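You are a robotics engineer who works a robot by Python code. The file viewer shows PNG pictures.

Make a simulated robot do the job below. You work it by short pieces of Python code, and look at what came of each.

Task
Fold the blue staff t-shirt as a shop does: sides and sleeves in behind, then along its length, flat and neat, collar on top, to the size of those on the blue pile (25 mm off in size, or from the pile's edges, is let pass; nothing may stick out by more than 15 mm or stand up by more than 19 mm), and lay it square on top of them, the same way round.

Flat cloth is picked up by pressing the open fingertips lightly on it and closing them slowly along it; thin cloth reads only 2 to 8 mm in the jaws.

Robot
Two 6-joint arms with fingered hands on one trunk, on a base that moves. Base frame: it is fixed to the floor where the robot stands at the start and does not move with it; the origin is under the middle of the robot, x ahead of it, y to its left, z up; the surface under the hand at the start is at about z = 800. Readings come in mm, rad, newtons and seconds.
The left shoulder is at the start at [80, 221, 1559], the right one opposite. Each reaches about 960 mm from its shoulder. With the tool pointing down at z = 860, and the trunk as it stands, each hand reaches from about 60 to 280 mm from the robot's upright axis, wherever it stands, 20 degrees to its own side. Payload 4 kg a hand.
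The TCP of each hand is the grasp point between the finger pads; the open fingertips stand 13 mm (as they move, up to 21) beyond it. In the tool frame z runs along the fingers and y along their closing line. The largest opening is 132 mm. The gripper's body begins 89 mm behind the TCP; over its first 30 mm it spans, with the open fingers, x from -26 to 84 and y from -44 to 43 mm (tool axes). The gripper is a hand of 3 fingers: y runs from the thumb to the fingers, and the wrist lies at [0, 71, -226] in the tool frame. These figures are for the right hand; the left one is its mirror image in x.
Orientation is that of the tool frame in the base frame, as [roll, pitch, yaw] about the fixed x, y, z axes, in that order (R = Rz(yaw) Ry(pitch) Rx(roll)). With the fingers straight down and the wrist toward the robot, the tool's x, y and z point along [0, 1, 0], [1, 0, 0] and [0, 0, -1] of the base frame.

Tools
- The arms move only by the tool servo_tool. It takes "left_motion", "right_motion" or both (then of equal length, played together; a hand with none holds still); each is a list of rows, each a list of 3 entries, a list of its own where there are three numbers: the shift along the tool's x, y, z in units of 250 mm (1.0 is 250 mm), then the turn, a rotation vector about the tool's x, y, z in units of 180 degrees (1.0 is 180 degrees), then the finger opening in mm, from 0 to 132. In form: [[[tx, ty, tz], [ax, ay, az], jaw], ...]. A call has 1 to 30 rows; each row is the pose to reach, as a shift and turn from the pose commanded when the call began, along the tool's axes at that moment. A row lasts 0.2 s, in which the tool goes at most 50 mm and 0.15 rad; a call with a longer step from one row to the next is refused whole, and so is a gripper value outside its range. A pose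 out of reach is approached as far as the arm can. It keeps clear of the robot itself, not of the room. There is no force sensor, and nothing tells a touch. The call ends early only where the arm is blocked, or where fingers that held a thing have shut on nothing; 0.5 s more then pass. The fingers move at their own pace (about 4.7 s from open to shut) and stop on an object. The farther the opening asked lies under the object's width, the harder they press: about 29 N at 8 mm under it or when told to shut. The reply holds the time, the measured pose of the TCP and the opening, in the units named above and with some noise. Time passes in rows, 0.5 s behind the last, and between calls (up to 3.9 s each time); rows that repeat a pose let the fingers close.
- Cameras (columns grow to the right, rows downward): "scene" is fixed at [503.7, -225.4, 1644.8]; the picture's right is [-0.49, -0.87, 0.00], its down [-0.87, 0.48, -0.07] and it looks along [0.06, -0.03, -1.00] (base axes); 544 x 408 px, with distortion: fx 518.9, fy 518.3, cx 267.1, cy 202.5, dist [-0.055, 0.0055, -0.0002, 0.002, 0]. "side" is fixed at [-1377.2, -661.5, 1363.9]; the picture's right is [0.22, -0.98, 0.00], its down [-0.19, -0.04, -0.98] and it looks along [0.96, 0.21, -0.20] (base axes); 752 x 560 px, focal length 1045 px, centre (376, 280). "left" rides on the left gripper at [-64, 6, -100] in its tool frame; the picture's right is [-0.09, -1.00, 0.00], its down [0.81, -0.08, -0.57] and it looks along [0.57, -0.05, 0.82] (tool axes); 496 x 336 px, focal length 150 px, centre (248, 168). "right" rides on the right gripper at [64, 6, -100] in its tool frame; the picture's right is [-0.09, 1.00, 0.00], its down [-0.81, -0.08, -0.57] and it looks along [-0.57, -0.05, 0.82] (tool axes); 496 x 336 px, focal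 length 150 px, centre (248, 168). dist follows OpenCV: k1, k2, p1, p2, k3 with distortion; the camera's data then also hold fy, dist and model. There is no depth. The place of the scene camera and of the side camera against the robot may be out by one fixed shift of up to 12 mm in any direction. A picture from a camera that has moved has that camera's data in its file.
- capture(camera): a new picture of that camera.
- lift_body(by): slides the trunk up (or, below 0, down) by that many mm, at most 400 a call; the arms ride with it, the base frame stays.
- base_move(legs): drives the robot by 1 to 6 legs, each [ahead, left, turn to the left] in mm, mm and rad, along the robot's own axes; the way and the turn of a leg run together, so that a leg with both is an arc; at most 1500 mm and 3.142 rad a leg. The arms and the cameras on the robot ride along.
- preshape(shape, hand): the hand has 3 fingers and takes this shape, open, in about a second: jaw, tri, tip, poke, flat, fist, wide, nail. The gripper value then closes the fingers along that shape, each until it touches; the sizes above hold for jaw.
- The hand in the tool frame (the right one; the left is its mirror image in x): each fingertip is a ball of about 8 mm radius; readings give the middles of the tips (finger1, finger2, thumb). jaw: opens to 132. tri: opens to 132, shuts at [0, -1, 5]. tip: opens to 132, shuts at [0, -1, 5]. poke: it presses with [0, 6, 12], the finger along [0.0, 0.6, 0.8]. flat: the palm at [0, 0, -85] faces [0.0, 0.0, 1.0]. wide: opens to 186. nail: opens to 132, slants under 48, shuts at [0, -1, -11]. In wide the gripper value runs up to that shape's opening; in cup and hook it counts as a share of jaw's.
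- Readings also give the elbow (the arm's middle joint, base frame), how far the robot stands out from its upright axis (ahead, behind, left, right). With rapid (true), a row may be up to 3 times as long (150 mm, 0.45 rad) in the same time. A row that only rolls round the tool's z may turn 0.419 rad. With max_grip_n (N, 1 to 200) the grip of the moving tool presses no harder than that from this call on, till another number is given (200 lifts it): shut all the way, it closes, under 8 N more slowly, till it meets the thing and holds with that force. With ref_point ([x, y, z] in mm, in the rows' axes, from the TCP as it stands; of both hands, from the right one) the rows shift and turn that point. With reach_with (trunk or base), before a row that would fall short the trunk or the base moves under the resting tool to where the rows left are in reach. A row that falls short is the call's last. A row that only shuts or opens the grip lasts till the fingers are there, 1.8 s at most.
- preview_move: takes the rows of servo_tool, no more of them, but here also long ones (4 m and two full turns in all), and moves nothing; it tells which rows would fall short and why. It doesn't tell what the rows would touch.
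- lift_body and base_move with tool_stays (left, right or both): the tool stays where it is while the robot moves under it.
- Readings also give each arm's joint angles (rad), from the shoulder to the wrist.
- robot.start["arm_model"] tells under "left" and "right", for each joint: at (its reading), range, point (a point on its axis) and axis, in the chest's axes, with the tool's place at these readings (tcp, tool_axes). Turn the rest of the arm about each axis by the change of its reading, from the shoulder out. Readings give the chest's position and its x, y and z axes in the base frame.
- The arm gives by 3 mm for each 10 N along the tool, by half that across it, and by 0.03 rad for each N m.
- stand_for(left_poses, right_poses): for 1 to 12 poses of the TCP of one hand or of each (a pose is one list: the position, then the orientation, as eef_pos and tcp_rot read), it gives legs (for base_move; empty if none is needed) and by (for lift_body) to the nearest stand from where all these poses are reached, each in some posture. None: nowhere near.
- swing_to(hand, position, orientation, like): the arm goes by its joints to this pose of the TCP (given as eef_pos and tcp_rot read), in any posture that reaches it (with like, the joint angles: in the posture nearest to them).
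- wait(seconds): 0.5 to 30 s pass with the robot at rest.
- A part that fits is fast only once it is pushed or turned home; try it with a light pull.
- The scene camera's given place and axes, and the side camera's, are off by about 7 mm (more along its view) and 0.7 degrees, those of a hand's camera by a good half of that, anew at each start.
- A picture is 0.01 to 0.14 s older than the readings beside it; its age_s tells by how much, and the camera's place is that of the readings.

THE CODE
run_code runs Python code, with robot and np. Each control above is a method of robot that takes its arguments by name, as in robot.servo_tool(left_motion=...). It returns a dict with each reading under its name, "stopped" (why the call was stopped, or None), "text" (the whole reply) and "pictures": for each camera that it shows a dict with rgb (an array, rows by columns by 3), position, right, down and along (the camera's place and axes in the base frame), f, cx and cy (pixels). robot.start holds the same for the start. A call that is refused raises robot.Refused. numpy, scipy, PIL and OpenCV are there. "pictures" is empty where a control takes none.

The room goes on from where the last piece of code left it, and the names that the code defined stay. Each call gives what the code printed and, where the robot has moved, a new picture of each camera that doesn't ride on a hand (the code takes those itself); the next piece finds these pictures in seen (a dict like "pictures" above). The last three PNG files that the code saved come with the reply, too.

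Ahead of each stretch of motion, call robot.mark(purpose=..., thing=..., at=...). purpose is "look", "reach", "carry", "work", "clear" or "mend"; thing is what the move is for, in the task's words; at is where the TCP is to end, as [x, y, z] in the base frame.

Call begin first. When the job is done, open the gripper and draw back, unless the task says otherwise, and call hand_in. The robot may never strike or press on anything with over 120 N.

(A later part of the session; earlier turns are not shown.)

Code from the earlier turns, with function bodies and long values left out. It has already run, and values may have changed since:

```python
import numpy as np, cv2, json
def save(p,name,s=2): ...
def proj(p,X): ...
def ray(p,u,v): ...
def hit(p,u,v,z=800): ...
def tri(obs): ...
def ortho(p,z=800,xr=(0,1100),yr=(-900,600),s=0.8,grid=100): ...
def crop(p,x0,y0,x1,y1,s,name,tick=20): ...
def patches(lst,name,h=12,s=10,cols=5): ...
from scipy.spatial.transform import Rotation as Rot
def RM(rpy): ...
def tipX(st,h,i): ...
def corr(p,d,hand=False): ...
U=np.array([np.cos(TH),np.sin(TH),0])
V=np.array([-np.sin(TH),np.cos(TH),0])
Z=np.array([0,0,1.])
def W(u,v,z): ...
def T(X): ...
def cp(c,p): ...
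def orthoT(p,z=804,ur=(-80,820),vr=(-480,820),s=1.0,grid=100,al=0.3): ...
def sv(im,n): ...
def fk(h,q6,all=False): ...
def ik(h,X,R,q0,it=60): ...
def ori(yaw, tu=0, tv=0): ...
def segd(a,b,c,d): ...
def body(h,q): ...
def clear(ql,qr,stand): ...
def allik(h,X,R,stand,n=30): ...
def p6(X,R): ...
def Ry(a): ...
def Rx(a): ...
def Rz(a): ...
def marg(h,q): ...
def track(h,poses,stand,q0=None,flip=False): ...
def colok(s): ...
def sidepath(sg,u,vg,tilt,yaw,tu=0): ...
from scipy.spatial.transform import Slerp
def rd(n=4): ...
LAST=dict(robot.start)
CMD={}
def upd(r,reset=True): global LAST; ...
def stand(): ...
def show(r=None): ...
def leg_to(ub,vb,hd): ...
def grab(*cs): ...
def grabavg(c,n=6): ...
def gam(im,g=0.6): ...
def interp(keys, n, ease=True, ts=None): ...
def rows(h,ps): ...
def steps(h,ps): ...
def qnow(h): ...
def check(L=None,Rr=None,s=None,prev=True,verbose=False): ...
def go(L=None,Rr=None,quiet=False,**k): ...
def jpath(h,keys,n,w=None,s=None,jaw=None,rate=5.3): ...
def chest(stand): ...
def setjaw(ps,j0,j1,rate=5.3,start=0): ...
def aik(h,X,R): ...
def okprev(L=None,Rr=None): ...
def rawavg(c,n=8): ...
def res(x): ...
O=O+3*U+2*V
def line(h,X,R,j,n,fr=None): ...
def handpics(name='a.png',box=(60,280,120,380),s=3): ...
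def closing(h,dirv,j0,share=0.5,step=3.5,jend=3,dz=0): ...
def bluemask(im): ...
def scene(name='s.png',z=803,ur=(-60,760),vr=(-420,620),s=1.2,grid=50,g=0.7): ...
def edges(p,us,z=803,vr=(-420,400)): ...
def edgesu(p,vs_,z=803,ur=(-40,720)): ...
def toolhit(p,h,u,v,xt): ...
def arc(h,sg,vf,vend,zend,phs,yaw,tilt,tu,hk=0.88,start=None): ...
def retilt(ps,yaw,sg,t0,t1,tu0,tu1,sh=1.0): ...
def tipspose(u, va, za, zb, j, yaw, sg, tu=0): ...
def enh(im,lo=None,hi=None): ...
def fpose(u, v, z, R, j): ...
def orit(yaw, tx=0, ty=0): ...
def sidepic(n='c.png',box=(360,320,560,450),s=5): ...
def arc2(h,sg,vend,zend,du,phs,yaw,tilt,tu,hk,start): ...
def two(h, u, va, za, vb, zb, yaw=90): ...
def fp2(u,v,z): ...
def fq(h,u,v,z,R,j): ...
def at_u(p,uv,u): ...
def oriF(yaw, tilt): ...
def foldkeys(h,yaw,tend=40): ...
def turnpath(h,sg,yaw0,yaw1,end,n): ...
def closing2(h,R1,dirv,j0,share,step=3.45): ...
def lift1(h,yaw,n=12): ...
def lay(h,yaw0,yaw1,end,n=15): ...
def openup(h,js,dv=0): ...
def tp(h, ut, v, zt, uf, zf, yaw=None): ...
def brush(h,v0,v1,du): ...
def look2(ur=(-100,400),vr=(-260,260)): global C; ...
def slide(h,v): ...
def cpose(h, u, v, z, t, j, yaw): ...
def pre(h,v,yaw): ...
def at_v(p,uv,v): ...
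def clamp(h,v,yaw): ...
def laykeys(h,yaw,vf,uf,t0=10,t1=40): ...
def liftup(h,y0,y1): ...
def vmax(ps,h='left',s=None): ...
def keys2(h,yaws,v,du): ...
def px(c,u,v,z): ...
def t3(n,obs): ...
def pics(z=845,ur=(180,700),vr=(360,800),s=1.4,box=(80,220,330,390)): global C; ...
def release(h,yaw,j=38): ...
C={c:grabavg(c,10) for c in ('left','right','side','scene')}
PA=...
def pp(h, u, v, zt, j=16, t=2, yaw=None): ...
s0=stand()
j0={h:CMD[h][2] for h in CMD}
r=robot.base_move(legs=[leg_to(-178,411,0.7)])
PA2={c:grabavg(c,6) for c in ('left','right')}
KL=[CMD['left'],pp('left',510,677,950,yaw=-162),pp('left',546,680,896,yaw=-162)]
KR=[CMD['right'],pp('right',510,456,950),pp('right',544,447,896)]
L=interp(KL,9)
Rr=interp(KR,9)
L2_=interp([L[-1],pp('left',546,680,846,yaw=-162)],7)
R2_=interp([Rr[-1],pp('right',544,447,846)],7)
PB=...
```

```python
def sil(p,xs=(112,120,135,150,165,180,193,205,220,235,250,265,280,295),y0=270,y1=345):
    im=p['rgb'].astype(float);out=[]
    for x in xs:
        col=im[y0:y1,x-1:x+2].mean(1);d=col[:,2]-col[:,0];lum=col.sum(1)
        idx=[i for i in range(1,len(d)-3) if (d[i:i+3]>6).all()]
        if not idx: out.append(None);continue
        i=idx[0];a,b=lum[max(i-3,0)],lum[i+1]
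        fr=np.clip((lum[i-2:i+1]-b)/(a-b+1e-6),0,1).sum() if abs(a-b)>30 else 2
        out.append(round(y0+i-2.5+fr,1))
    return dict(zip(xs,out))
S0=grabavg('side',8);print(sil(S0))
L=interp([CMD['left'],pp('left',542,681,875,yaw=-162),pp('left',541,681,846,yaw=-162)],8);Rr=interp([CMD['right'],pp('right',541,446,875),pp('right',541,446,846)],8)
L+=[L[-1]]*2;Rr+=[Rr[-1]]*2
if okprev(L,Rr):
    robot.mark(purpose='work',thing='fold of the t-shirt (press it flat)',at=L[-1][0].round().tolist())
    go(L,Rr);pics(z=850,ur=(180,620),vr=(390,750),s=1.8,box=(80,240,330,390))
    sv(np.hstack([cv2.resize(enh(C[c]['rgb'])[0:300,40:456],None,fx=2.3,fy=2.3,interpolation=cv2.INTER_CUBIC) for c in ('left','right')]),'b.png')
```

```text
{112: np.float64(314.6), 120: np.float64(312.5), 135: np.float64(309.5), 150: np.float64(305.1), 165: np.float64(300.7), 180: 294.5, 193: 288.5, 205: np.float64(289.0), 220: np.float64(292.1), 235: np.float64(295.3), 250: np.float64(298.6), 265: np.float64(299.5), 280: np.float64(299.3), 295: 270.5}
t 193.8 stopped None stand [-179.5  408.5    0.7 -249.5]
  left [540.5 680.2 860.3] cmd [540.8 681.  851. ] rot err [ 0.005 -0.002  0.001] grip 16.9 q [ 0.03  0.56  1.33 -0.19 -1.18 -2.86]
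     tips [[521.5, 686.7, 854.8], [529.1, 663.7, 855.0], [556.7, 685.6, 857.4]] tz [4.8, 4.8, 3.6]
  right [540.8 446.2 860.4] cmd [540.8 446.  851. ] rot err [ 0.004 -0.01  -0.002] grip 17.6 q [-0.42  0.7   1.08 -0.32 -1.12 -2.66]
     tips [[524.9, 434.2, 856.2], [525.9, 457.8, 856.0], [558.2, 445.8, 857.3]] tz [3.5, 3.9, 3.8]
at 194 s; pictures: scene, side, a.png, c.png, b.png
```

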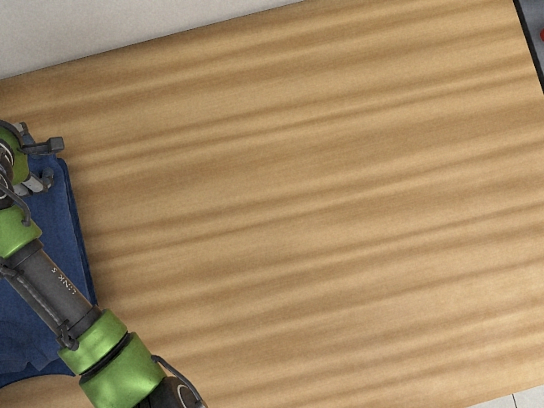

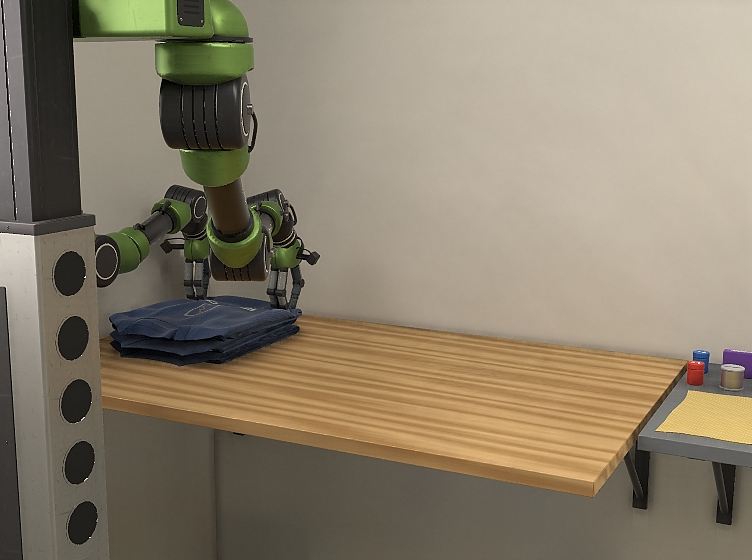

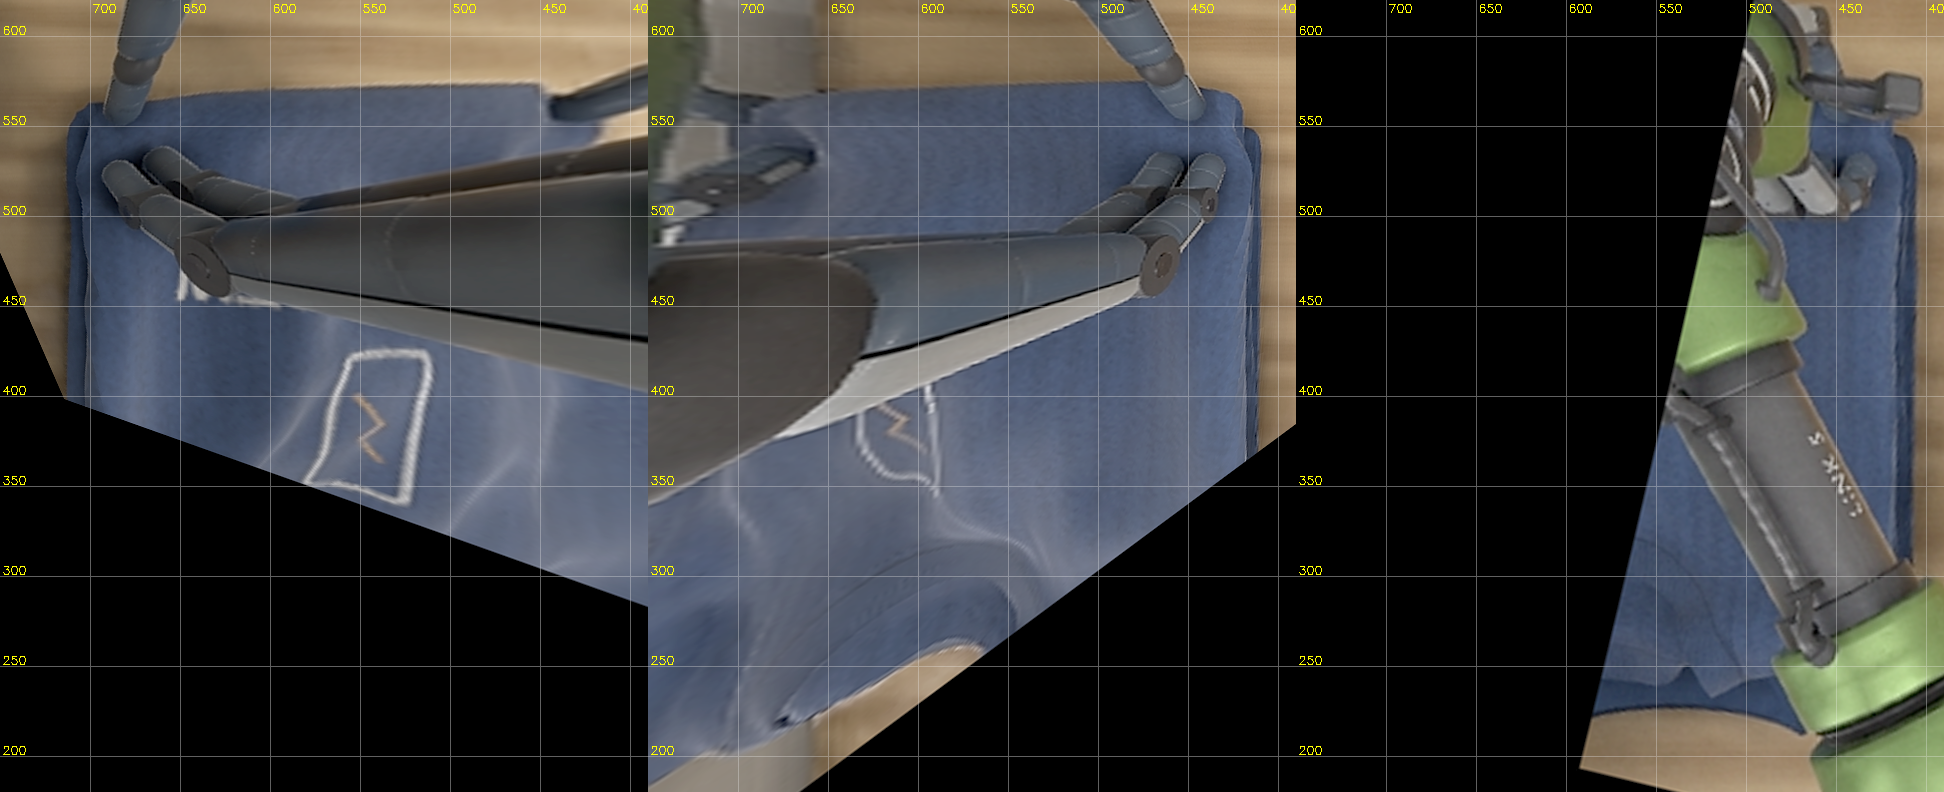

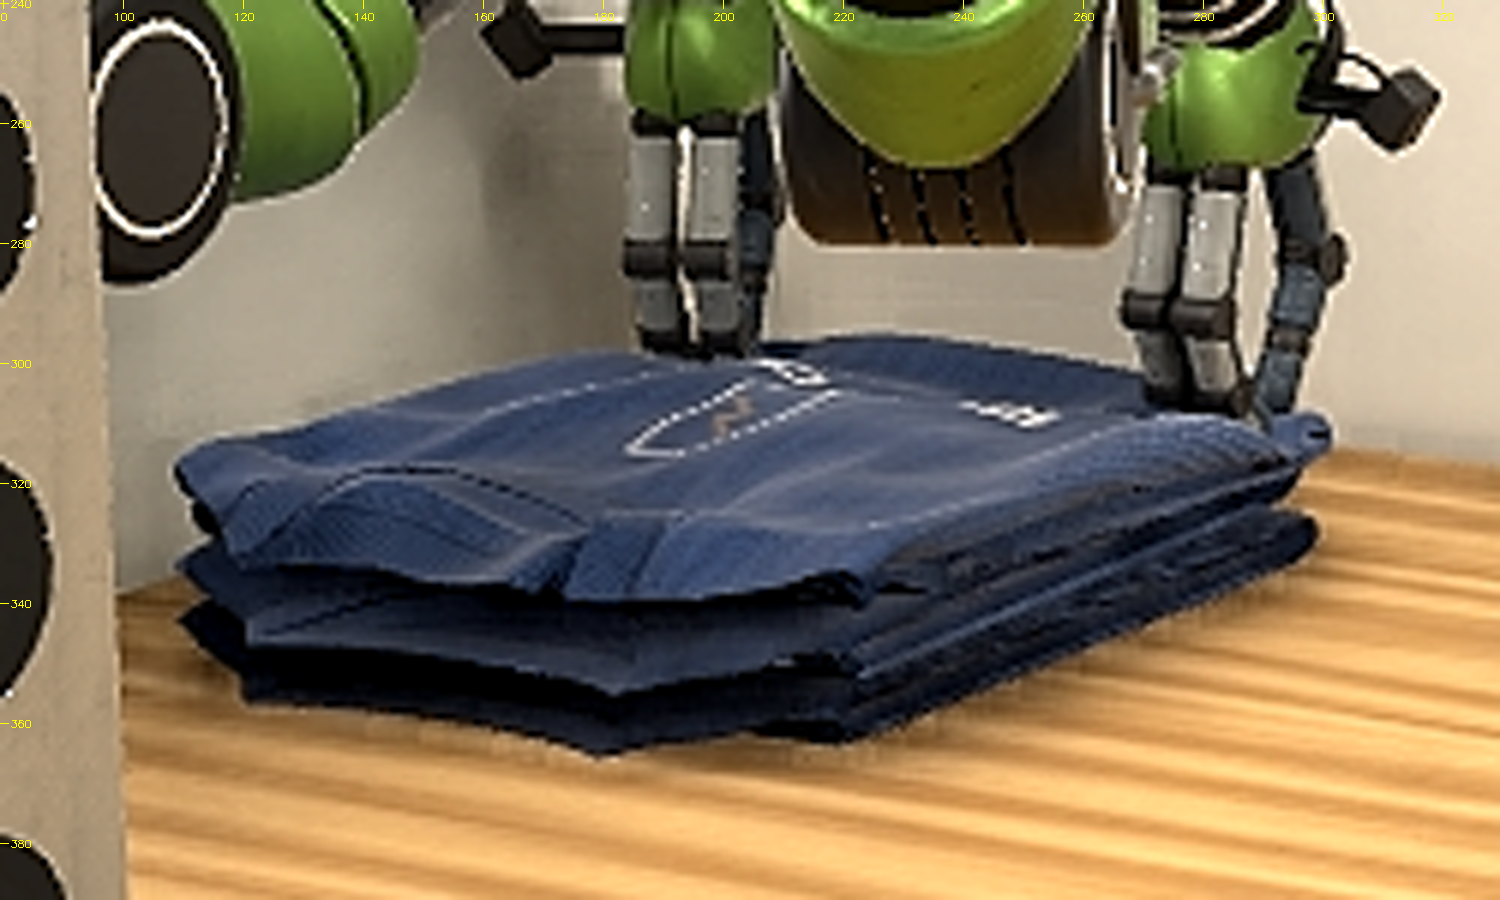

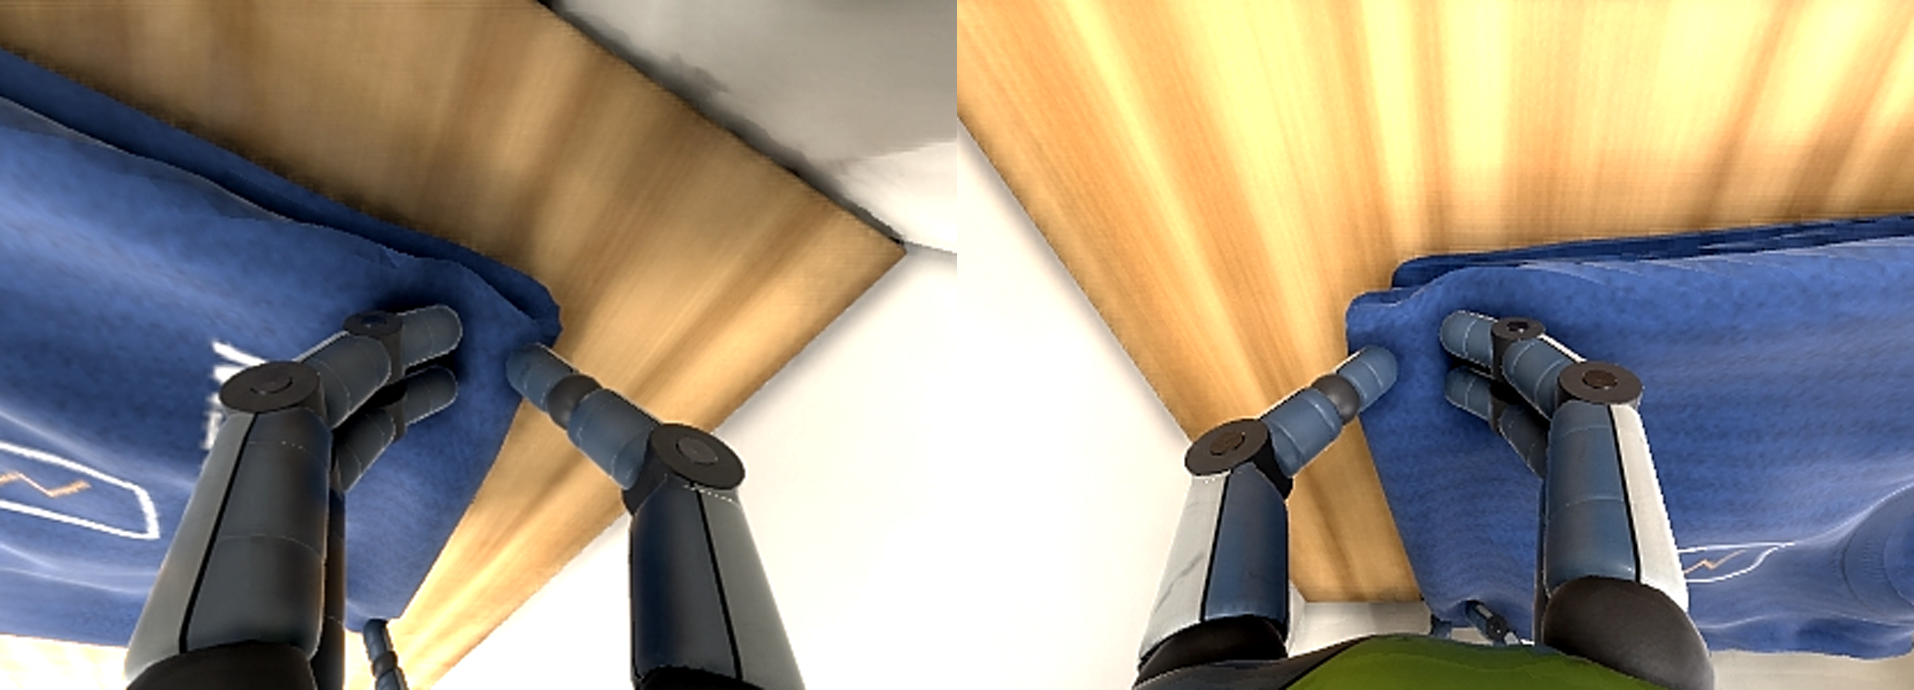

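```python
L=interp([CMD['left'],pp('left',541,680,878,yaw=-162),pp('left',543,660,897,yaw=-162),pp('left',545,640,893,yaw=-162)],7)
Rr=interp([CMD['right'],pp('right',541,446,878),pp('right',544,462,897),pp('right',547,482,893)],7)
check(L,Rr,prev=False)
if okprev(L,Rr):
    go(L,Rr);pics(z=860,ur=(180,620),vr=(390,750),s=1.8,box=(80,240,330,390))
    sv(np.hstack([cv2.resize(enh(C[c]['rgb'])[0:300,40:456],None,fx=2.3,fy=2.3,interpolation=cv2.INTER_CUBIC) for c in ('left','right')]),'b.png')
    print({k:float(v) for k,v in sil(C['side'],y0=280).items() if v})
```

```text
left steps (np.float64(15.8), 0.0) margins [0.14, 0.13, 0.13, 0.14, 0.16, 0.18, 0.19] ('dq', np.float64(0.03))
right steps (np.float64(15.5), 0.0) margins [0.35, 0.34, 0.33, 0.33, 0.35, 0.37, 0.38] ('dq', np.float64(0.04))
clear arms/column/wall (-5, 130, 125)
t 196.3 stopped None stand [-179.5  408.5    0.7 -249.7]
  left [544.6 639.6 898.4] cmd [544.8 640.  898. ] rot err [0.001 0.    0.002] grip 16.0 q [-0.04  0.59  1.41 -0.23 -1.29 -2.81]
     tips [[525.0, 645.3, 892.1], [531.9, 623.5, 893.1], [561.9, 645.6, 893.7]] tz [5.6, 4.8, 5.3]
  right [547.  481.8 898.4] cmd [546.8 482.  898. ] rot err [-0.001 -0.003  0.   ] grip 16.9 q [-0.47  0.78  1.05 -0.35 -1.18 -2.62]
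     tips [[530.9, 470.3, 892.6], [531.8, 494.3, 893.1], [565.2, 482.0, 895.3]] tz [5.2, 4.8, 3.7]
{112: 314.6, 120: 312.5, 135: 309.2, 150: 305.4, 165: 301.1, 180: 294.5, 193: 291.5, 205: 292.5, 220: 293.9, 235: 296.3, 250: 299.5, 265: 301.5, 280: 280.5, 295: 304.7}
at 196 s; pictures: scene, side, a.png, c.png, b.png
```

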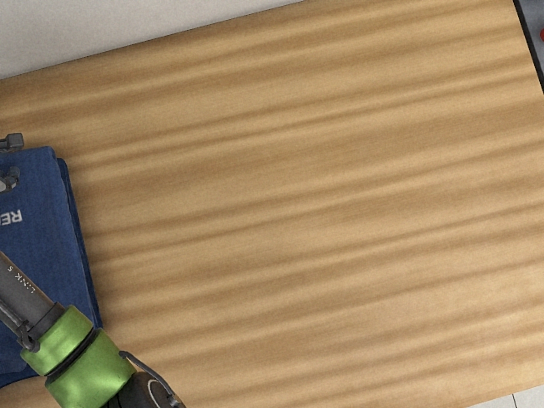

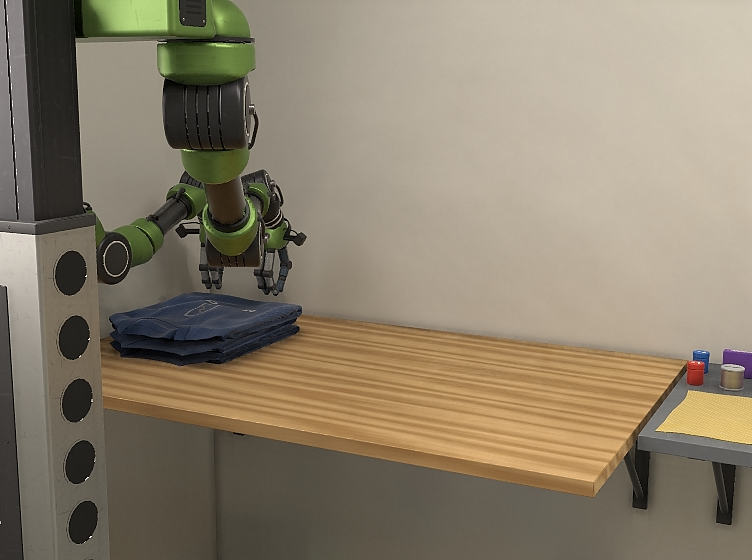

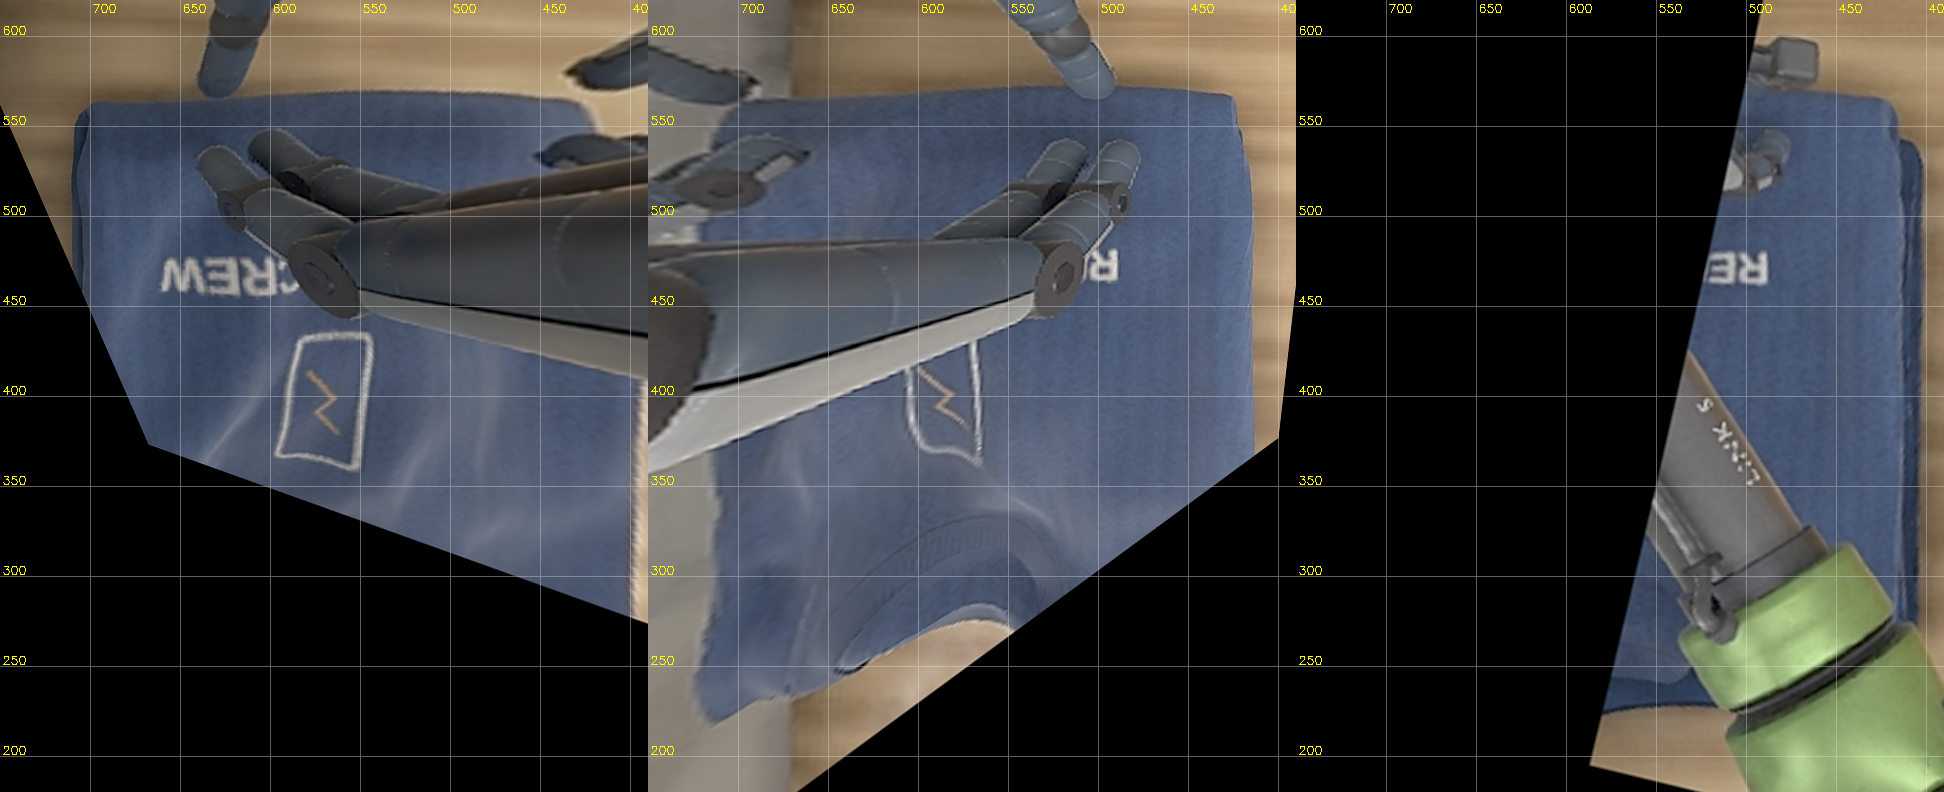

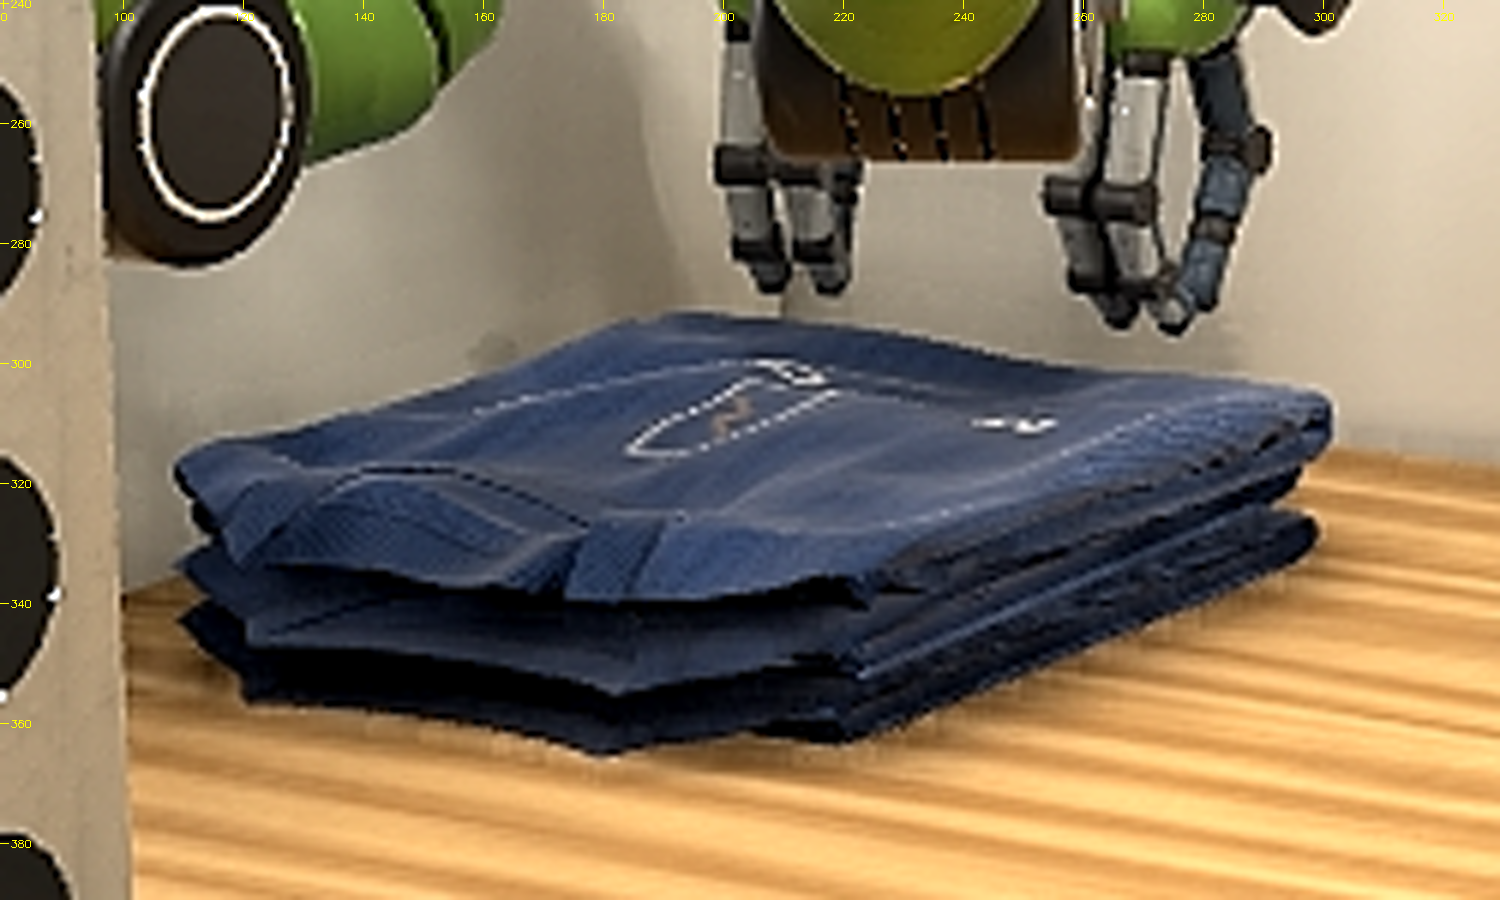

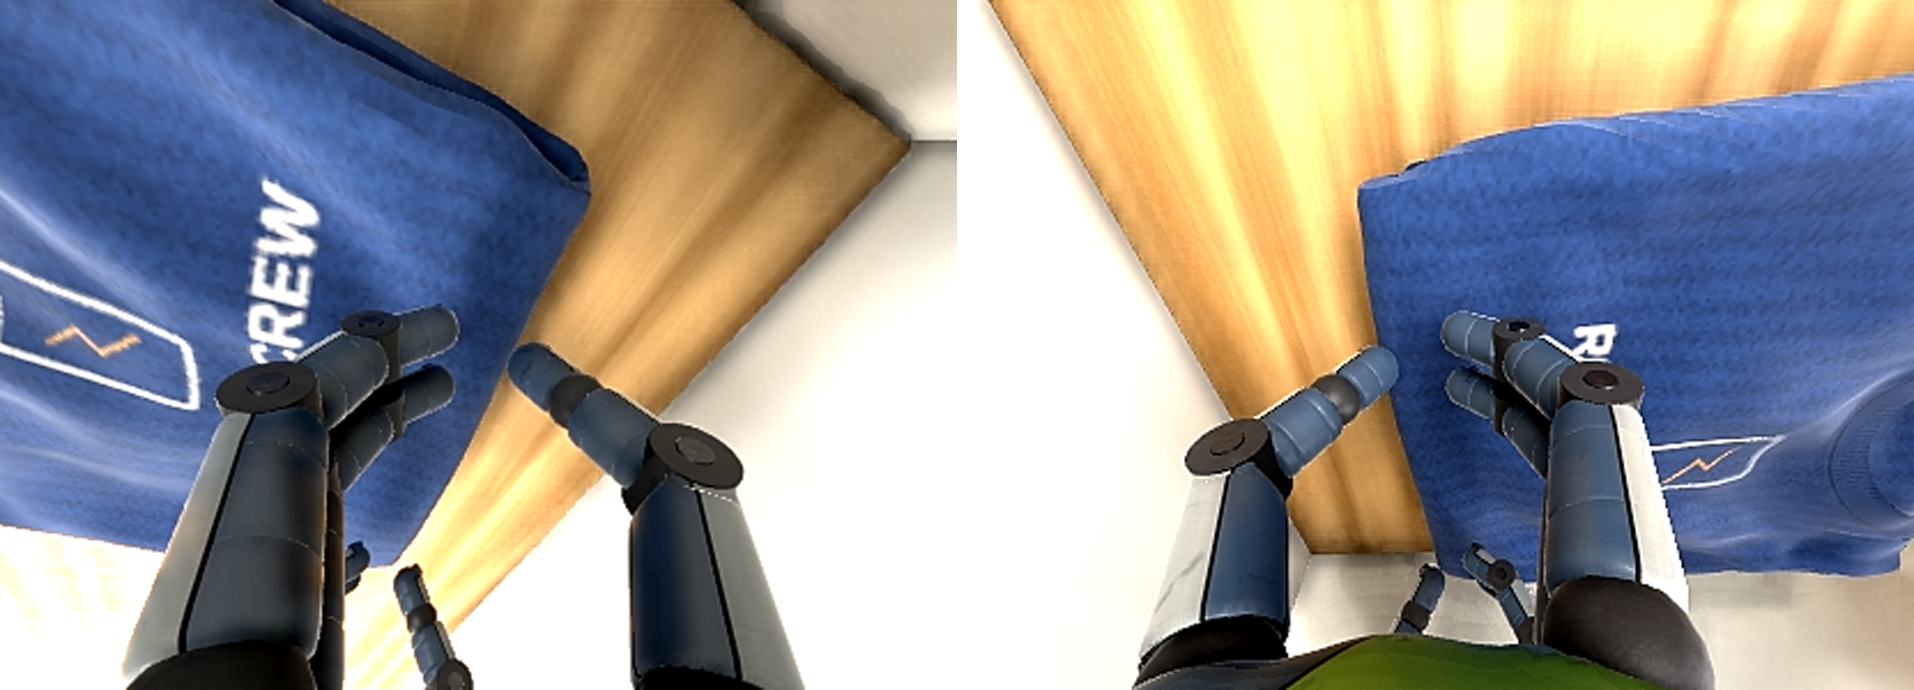

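```python
PE=dict(C)
def fingermask(p):
    # rough mask of the hand's own fingers, from saturation
    im=cv2.GaussianBlur(p['rgb'],(0,0),1).astype(float);s=(im[...,2]-im[...,0])/(im[...,2]+1)
    return s
def hmap(views,pairs,ur=(210,585),vr=(405,725),s=0.7,zs=np.arange(838,888,1.0),win=9,thr=0.27):
    us=np.arange(ur[1],ur[0],-1/s);vs=np.arange(vr[1],vr[0],-1/s);Vv,Uu=np.meshgrid(vs,us)
    G=[];M=[]
    for p in views:
        g=np.log(p['rgb'].astype(np.float32).sum(2)+10);G.append(g);m=(fingermask(p)>thr).astype(np.uint8)
        m=cv2.morphologyEx(m,cv2.MORPH_CLOSE,np.ones((7,7),np.uint8));m=cv2.erode(m,np.ones((3,3),np.uint8))
        if 'mask' in p: m=m*p['mask']
        M.append(m.astype(np.float32))
    vol=[]
    for z in zs:
        X=O+Uu[...,None]*U+Vv[...,None]*V+z*Z;I=[];Mk=[]
        for p,g,m in zip(views,G,M):
            uv=np.nan_to_num(proj(p,X).astype(np.float32),nan=-10)
            a=cv2.remap(g,uv[...,0],uv[...,1],cv2.INTER_CUBIC,borderMode=cv2.BORDER_REPLICATE);k=cv2.remap(m,uv[...,0],uv[...,1],cv2.INTER_NEAREST)
            k=cv2.erode(k,np.ones((5,5),np.uint8))
            hp=cv2.GaussianBlur(a,(0,0),0.9)-cv2.GaussianBlur(a,(0,0),2.5);I.append(np.clip(hp,-0.03,0.03)*k);Mk.append(k)
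        num=0;den=0
        for i,j in pairs:
            k=Mk[i]*Mk[j];bl=lambda x:cv2.GaussianBlur(x,(0,0),win)
            w=bl(k);n=bl(I[i]*I[j])/np.sqrt(bl(I[i]**2*k)*bl(I[j]**2*k)+1e-14)
            w=w*(w>0.3);num=num+n*w;den=den+w
        vol.append(num/(den+0.3))
    vol=np.array(vol);return us,vs,zs[vol.argmax(0)],vol.max(0)
def showh(us,vs,H,Q,name='h.png',k=4,q0=0.12):
    im=cv2.applyColorMap(np.clip((H-845)/35*255,0,255).astype(np.uint8),cv2.COLORMAP_JET)[...,::-1].copy();im[Q<q0]=0
    im=cv2.resize(im,None,fx=k,fy=k,interpolation=cv2.INTER_NEAREST)
    for i in range(7,len(us),14):
        for j in range(7,len(vs),14):
            if Q[i,j]>q0: cv2.putText(im,str(int(H[i,j]-800)),(j*k-9,i*k+5),0,0.5,(0,0,0),1)
        cv2.putText(im,str(int(us[i])),(0,i*k+5),0,0.4,(255,255,255),1)
    for j in range(7,len(vs),14): cv2.putText(im,str(int(vs[j])),(j*k-12,12),0,0.4,(255,255,255),1)
    sv(im,name)
views=[PA['left'],PA2['left'],PB['left'],PE['left'],PA['right'],PA2['right'],PB['right'],PE['right']]
sv(np.vstack([np.hstack([(np.clip(fingermask(p)*2,0,1)*255).astype(np.uint8) for p in views[a:a+4]]) for a in (0,4)])[...,None].repeat(3,2),'a.png')
pairs=[(0,1),(0,2),(1,2),(1,3),(2,3),(4,5),(4,6),(5,6),(5,7),(6,7)]
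us_,vs_,H,Q=hmap(views,pairs,win=6);showh(us_,vs_,H,Q);print(np.percentile(Q,[10,50,90]))
```

```text
[0.         0.56862888 0.73260529]
at 196 s; pictures: a.png, h.png
```

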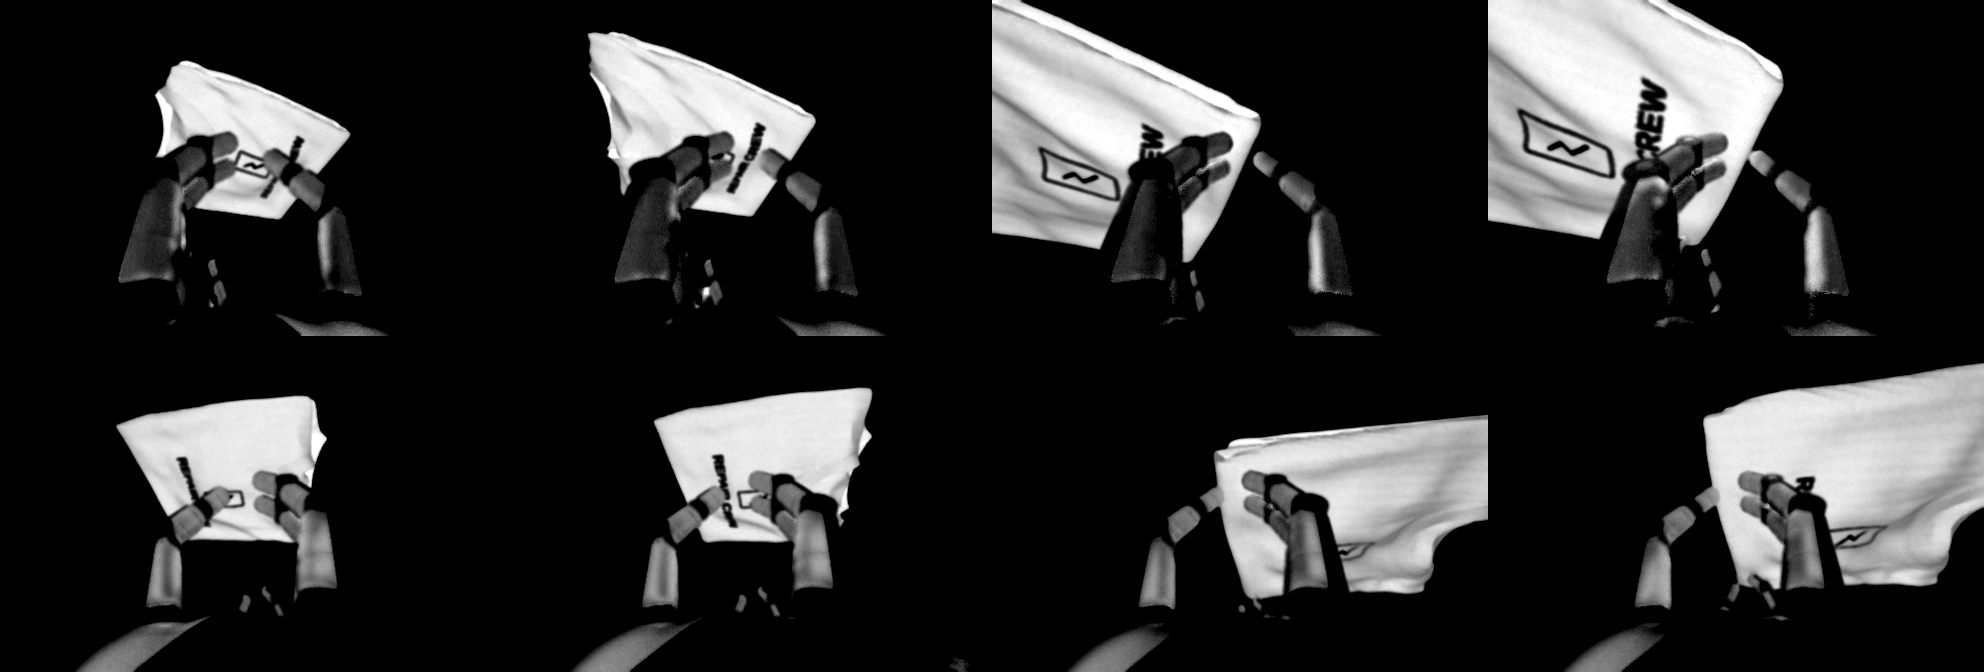

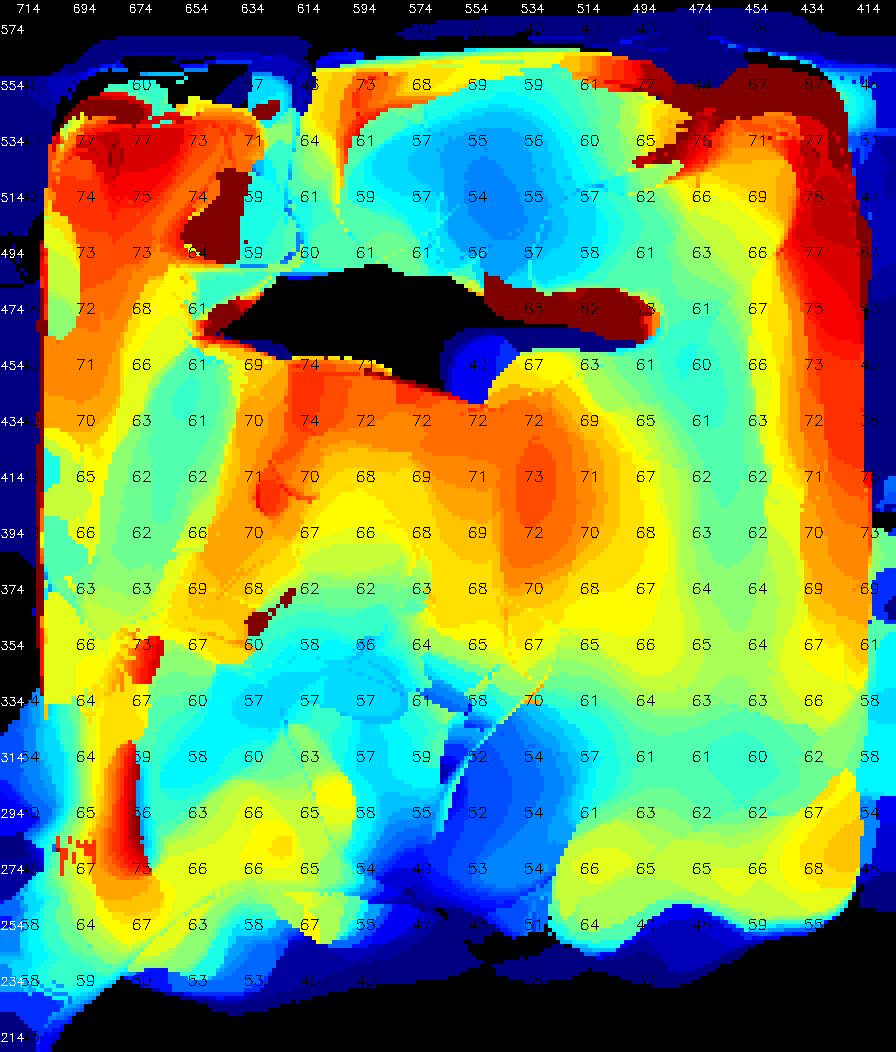

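```python
def hop(h,P,n=10,zt=892,hold=2,first=False):
    X0,R0,j0=CMD[h];X1,R1,j1=P
    z0=max(T(X0)[2],zt+5);up=X0.copy();up[2]=max(X0[2],zt-12);dn=X1.copy();dn[2]=zt-6
    mid=(X0+X1)/2;mid[2]=zt+10;Rm=Slerp([0,1],Rot.from_matrix([R0,R1]))(0.5).as_matrix()
    a=interp([CMD[h],(up,R0,j0),(mid,Rm,(j0+j1)/2),(dn,R1,j1)],n,ease=False,ts=np.array([0,.22,.6,1.]))
    b=[(dn+(X1-dn)*f,R1,j1) for f in (0.33,0.62,0.85,1)]
    return a+b+[b[-1]]*hold
def pats(PL,PR,n=10,run=True,**k):
    L=hop('left',PL,n,**k) if PL else None;Rr=hop('right',PR,n,**k) if PR else None
    check(L,Rr,prev=False)
    if L: print('vmax',vmax(L))
    return L,Rr
def after(z=860):
    pics(z=z,ur=(180,620),vr=(390,750),s=1.8,box=(80,240,330,390))
    print({k:float(v) for k,v in sil(C['side'],y0=286).items() if v})
YL=-162
L=interp([CMD['left'],pp('left',543,640,849,yaw=YL)],6);Rr=interp([CMD['right'],pp('right',545,480,849)],6)
L+=[L[-1]]*2;Rr+=[Rr[-1]]*2
if okprev(L,Rr):
    robot.mark(purpose='work',thing='folded t-shirt (pat its fold and edges flat)',at=L[-1][0].round().tolist())
    go(L,Rr)
L,Rr=pats(pp('left',546,603,848,yaw=YL),pp('right',478,435,849,j=44),n=8)
```

```text
t 198.6 stopped None stand [-179.5  408.5    0.7 -249.6]
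  left [542.  639.4 859. ] cmd [542.8 640.  854. ] rot err [0.001 0.    0.002] grip 16.5 q [-0.04  0.56  1.33 -0.24 -1.19 -2.79]
     tips [[526.2, 647.8, 855.8], [535.2, 625.2, 855.4], [553.0, 642.1, 858.7]] tz [2.6, 3.3, 0.7]
  right [544.8 480.5 861.1] cmd [544.8 480.  854. ] rot err [ 0.002 -0.006  0.   ] grip 16.5 q [-0.46  0.77  0.97 -0.36 -1.09 -2.59]
     tips [[528.7, 469.0, 855.2], [529.6, 493.1, 855.8], [563.1, 480.7, 858.1]] tz [5.2, 4.8, 3.7]
left steps (np.float64(16.5), 0.0) margins [0.2, 0.2, 0.2, 0.21, 0.22, 0.23, 0.24, 0.26, 0.27, 0.27, 0.28, 0.28, 0.28, 0.28] ('dq', np.float64(0.03))
right steps (np.float64(18.6), 0.0) margins [0.41, 0.39, 0.37, 0.34, 0.33, 0.32, 0.31, 0.31, 0.32, 0.32, 0.33, 0.33, 0.33, 0.33] ('dq', np.float64(0.11))
clear arms/column/wall (-3, 130, 126)
vmax [691. 680. 688. 685. 675. 726.]
at 199 s; pictures: scene, side
```

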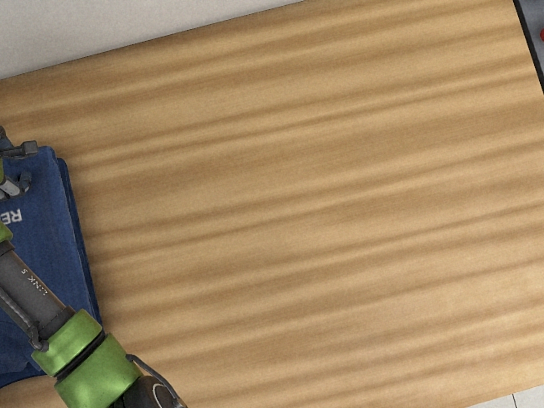

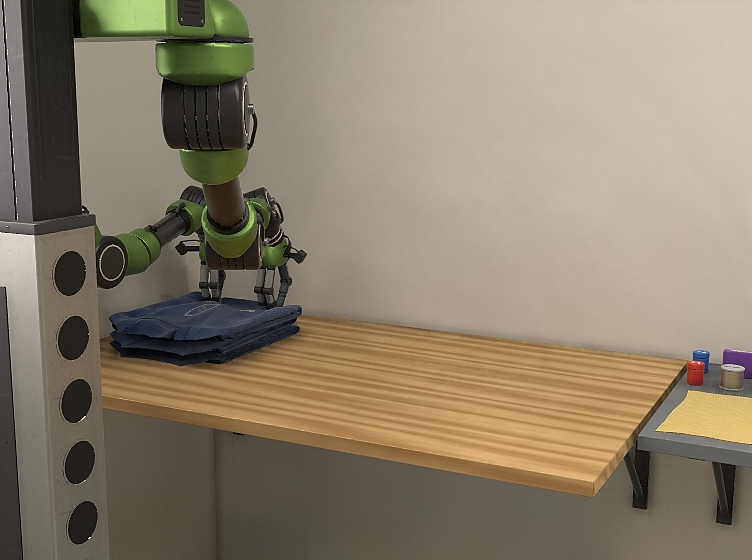

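```python
C={c:grabavg(c,4) for c in ('left','right')}
sv(np.hstack([cv2.resize(enh(C[c]['rgb'])[80:260,140:360],None,fx=4,fy=4,interpolation=cv2.INTER_CUBIC) for c in ('left','right')]),'b.png')
print(LAST['left_fingertips'],LAST['right_fingertips'])
```

```text
[[-12.9, 12.6, 2.6], [11.4, 11.0, 3.3], [0.8, -11.2, 0.7]] [[11.8, 16.1, 5.2], [-12.3, 15.6, 4.8], [-0.5, -18.1, 3.7]]
at 200 s; pictures: b.png
```

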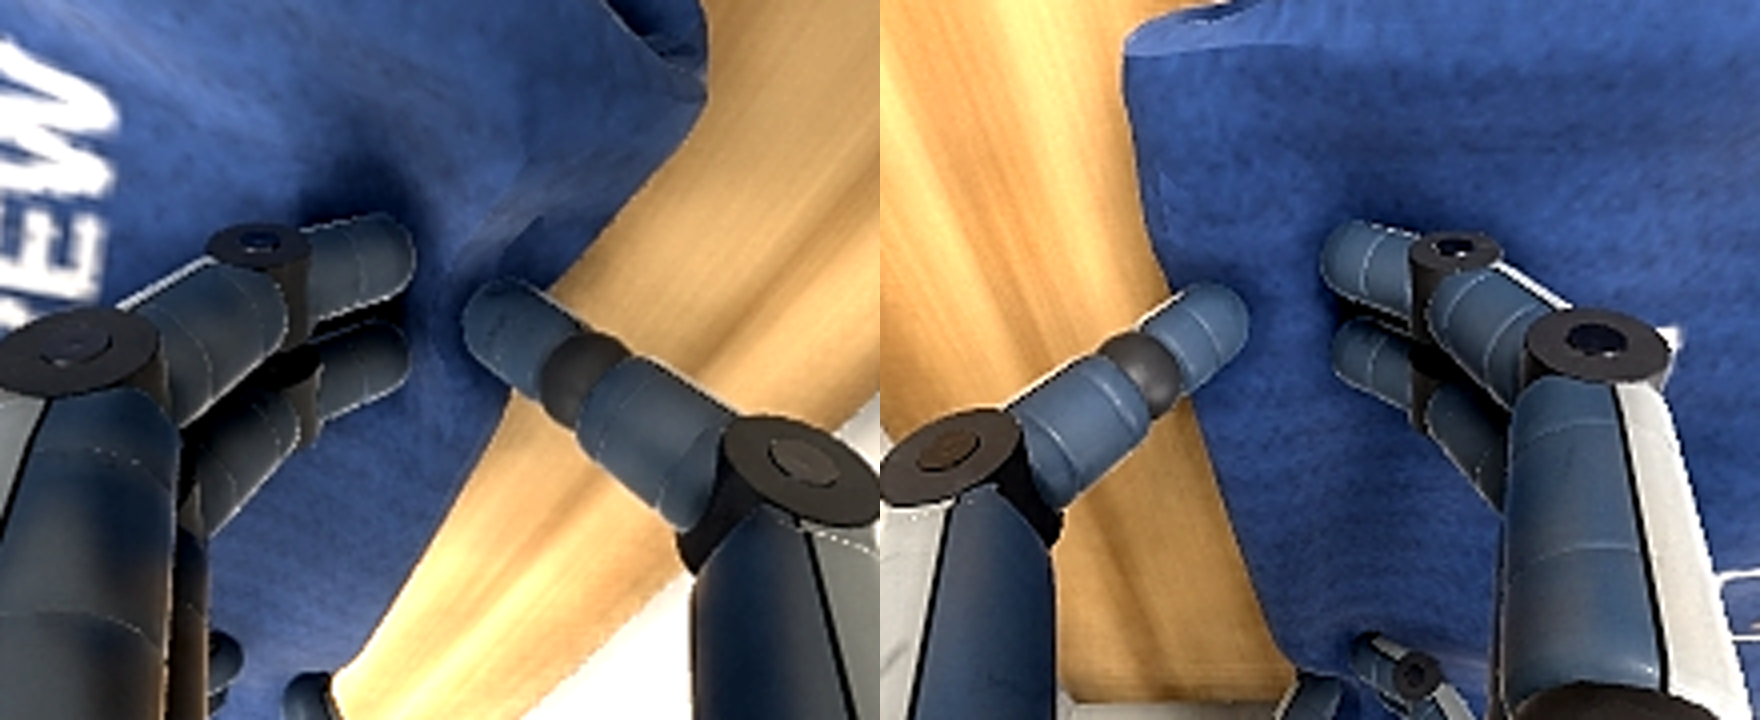

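```python
L=hop('left',pp('left',541,604,851,j=22,yaw=YL),8);Rr=hop('right',pp('right',480,435,852,j=44),8)
L=setjaw(L,16,22)
check(L,Rr,prev=False)
if okprev(L,Rr):
    go(L,Rr);after()
    sv(np.hstack([cv2.resize(enh(C[c]['rgb'])[0:300,40:456],None,fx=2.3,fy=2.3,interpolation=cv2.INTER_CUBIC) for c in ('left','right')]),'b.png')
```

```text
left steps (np.float64(16.5), 0.0) margins [0.2, 0.2, 0.2, 0.21, 0.22, 0.23, 0.24, 0.25, 0.26, 0.27, 0.27, 0.28, 0.28, 0.28] ('dq', np.float64(0.03))
right steps (np.float64(18.3), 0.0) margins [0.41, 0.39, 0.37, 0.34, 0.33, 0.32, 0.31, 0.31, 0.31, 0.32, 0.33, 0.33, 0.33, 0.33] ('dq', np.float64(0.11))
clear arms/column/wall (-3, 130, 127)
t 203.4 stopped None stand [-179.5  408.5    0.7 -249.5]
  left [540.3 603.6 860.1] cmd [540.8 604.  856. ] rot err [ 0.005 -0.002  0.002] grip 22.0 q [-0.1   0.56  1.34 -0.28 -1.21 -2.73]
     tips [[519.2, 609.4, 853.7], [526.2, 586.7, 854.0], [559.7, 609.4, 855.4]] tz [5.6, 5.5, 5.5]
  right [478.8 434.7 861.7] cmd [479.8 435.  857. ] rot err [-0.003 -0.006 -0.002] grip 44.4 q [-0.44  0.52  1.41 -0.32 -1.26 -2.68]
     tips [[450.2, 423.6, 856.3], [449.5, 447.8, 856.0], [510.4, 434.2, 859.0]] tz [4.4, 4.9, 3.7]
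{112: 314.3, 120: 312.2, 135: 309.2, 150: 305.0, 165: 300.6, 180: 295.8, 193: 291.0, 205: 309.9, 220: 311.7, 235: 312.1, 250: 312.2, 265: 316.8, 280: 302.6, 295: 304.5}
at 204 s; pictures: scene, side, a.png, c.png, b.png
```

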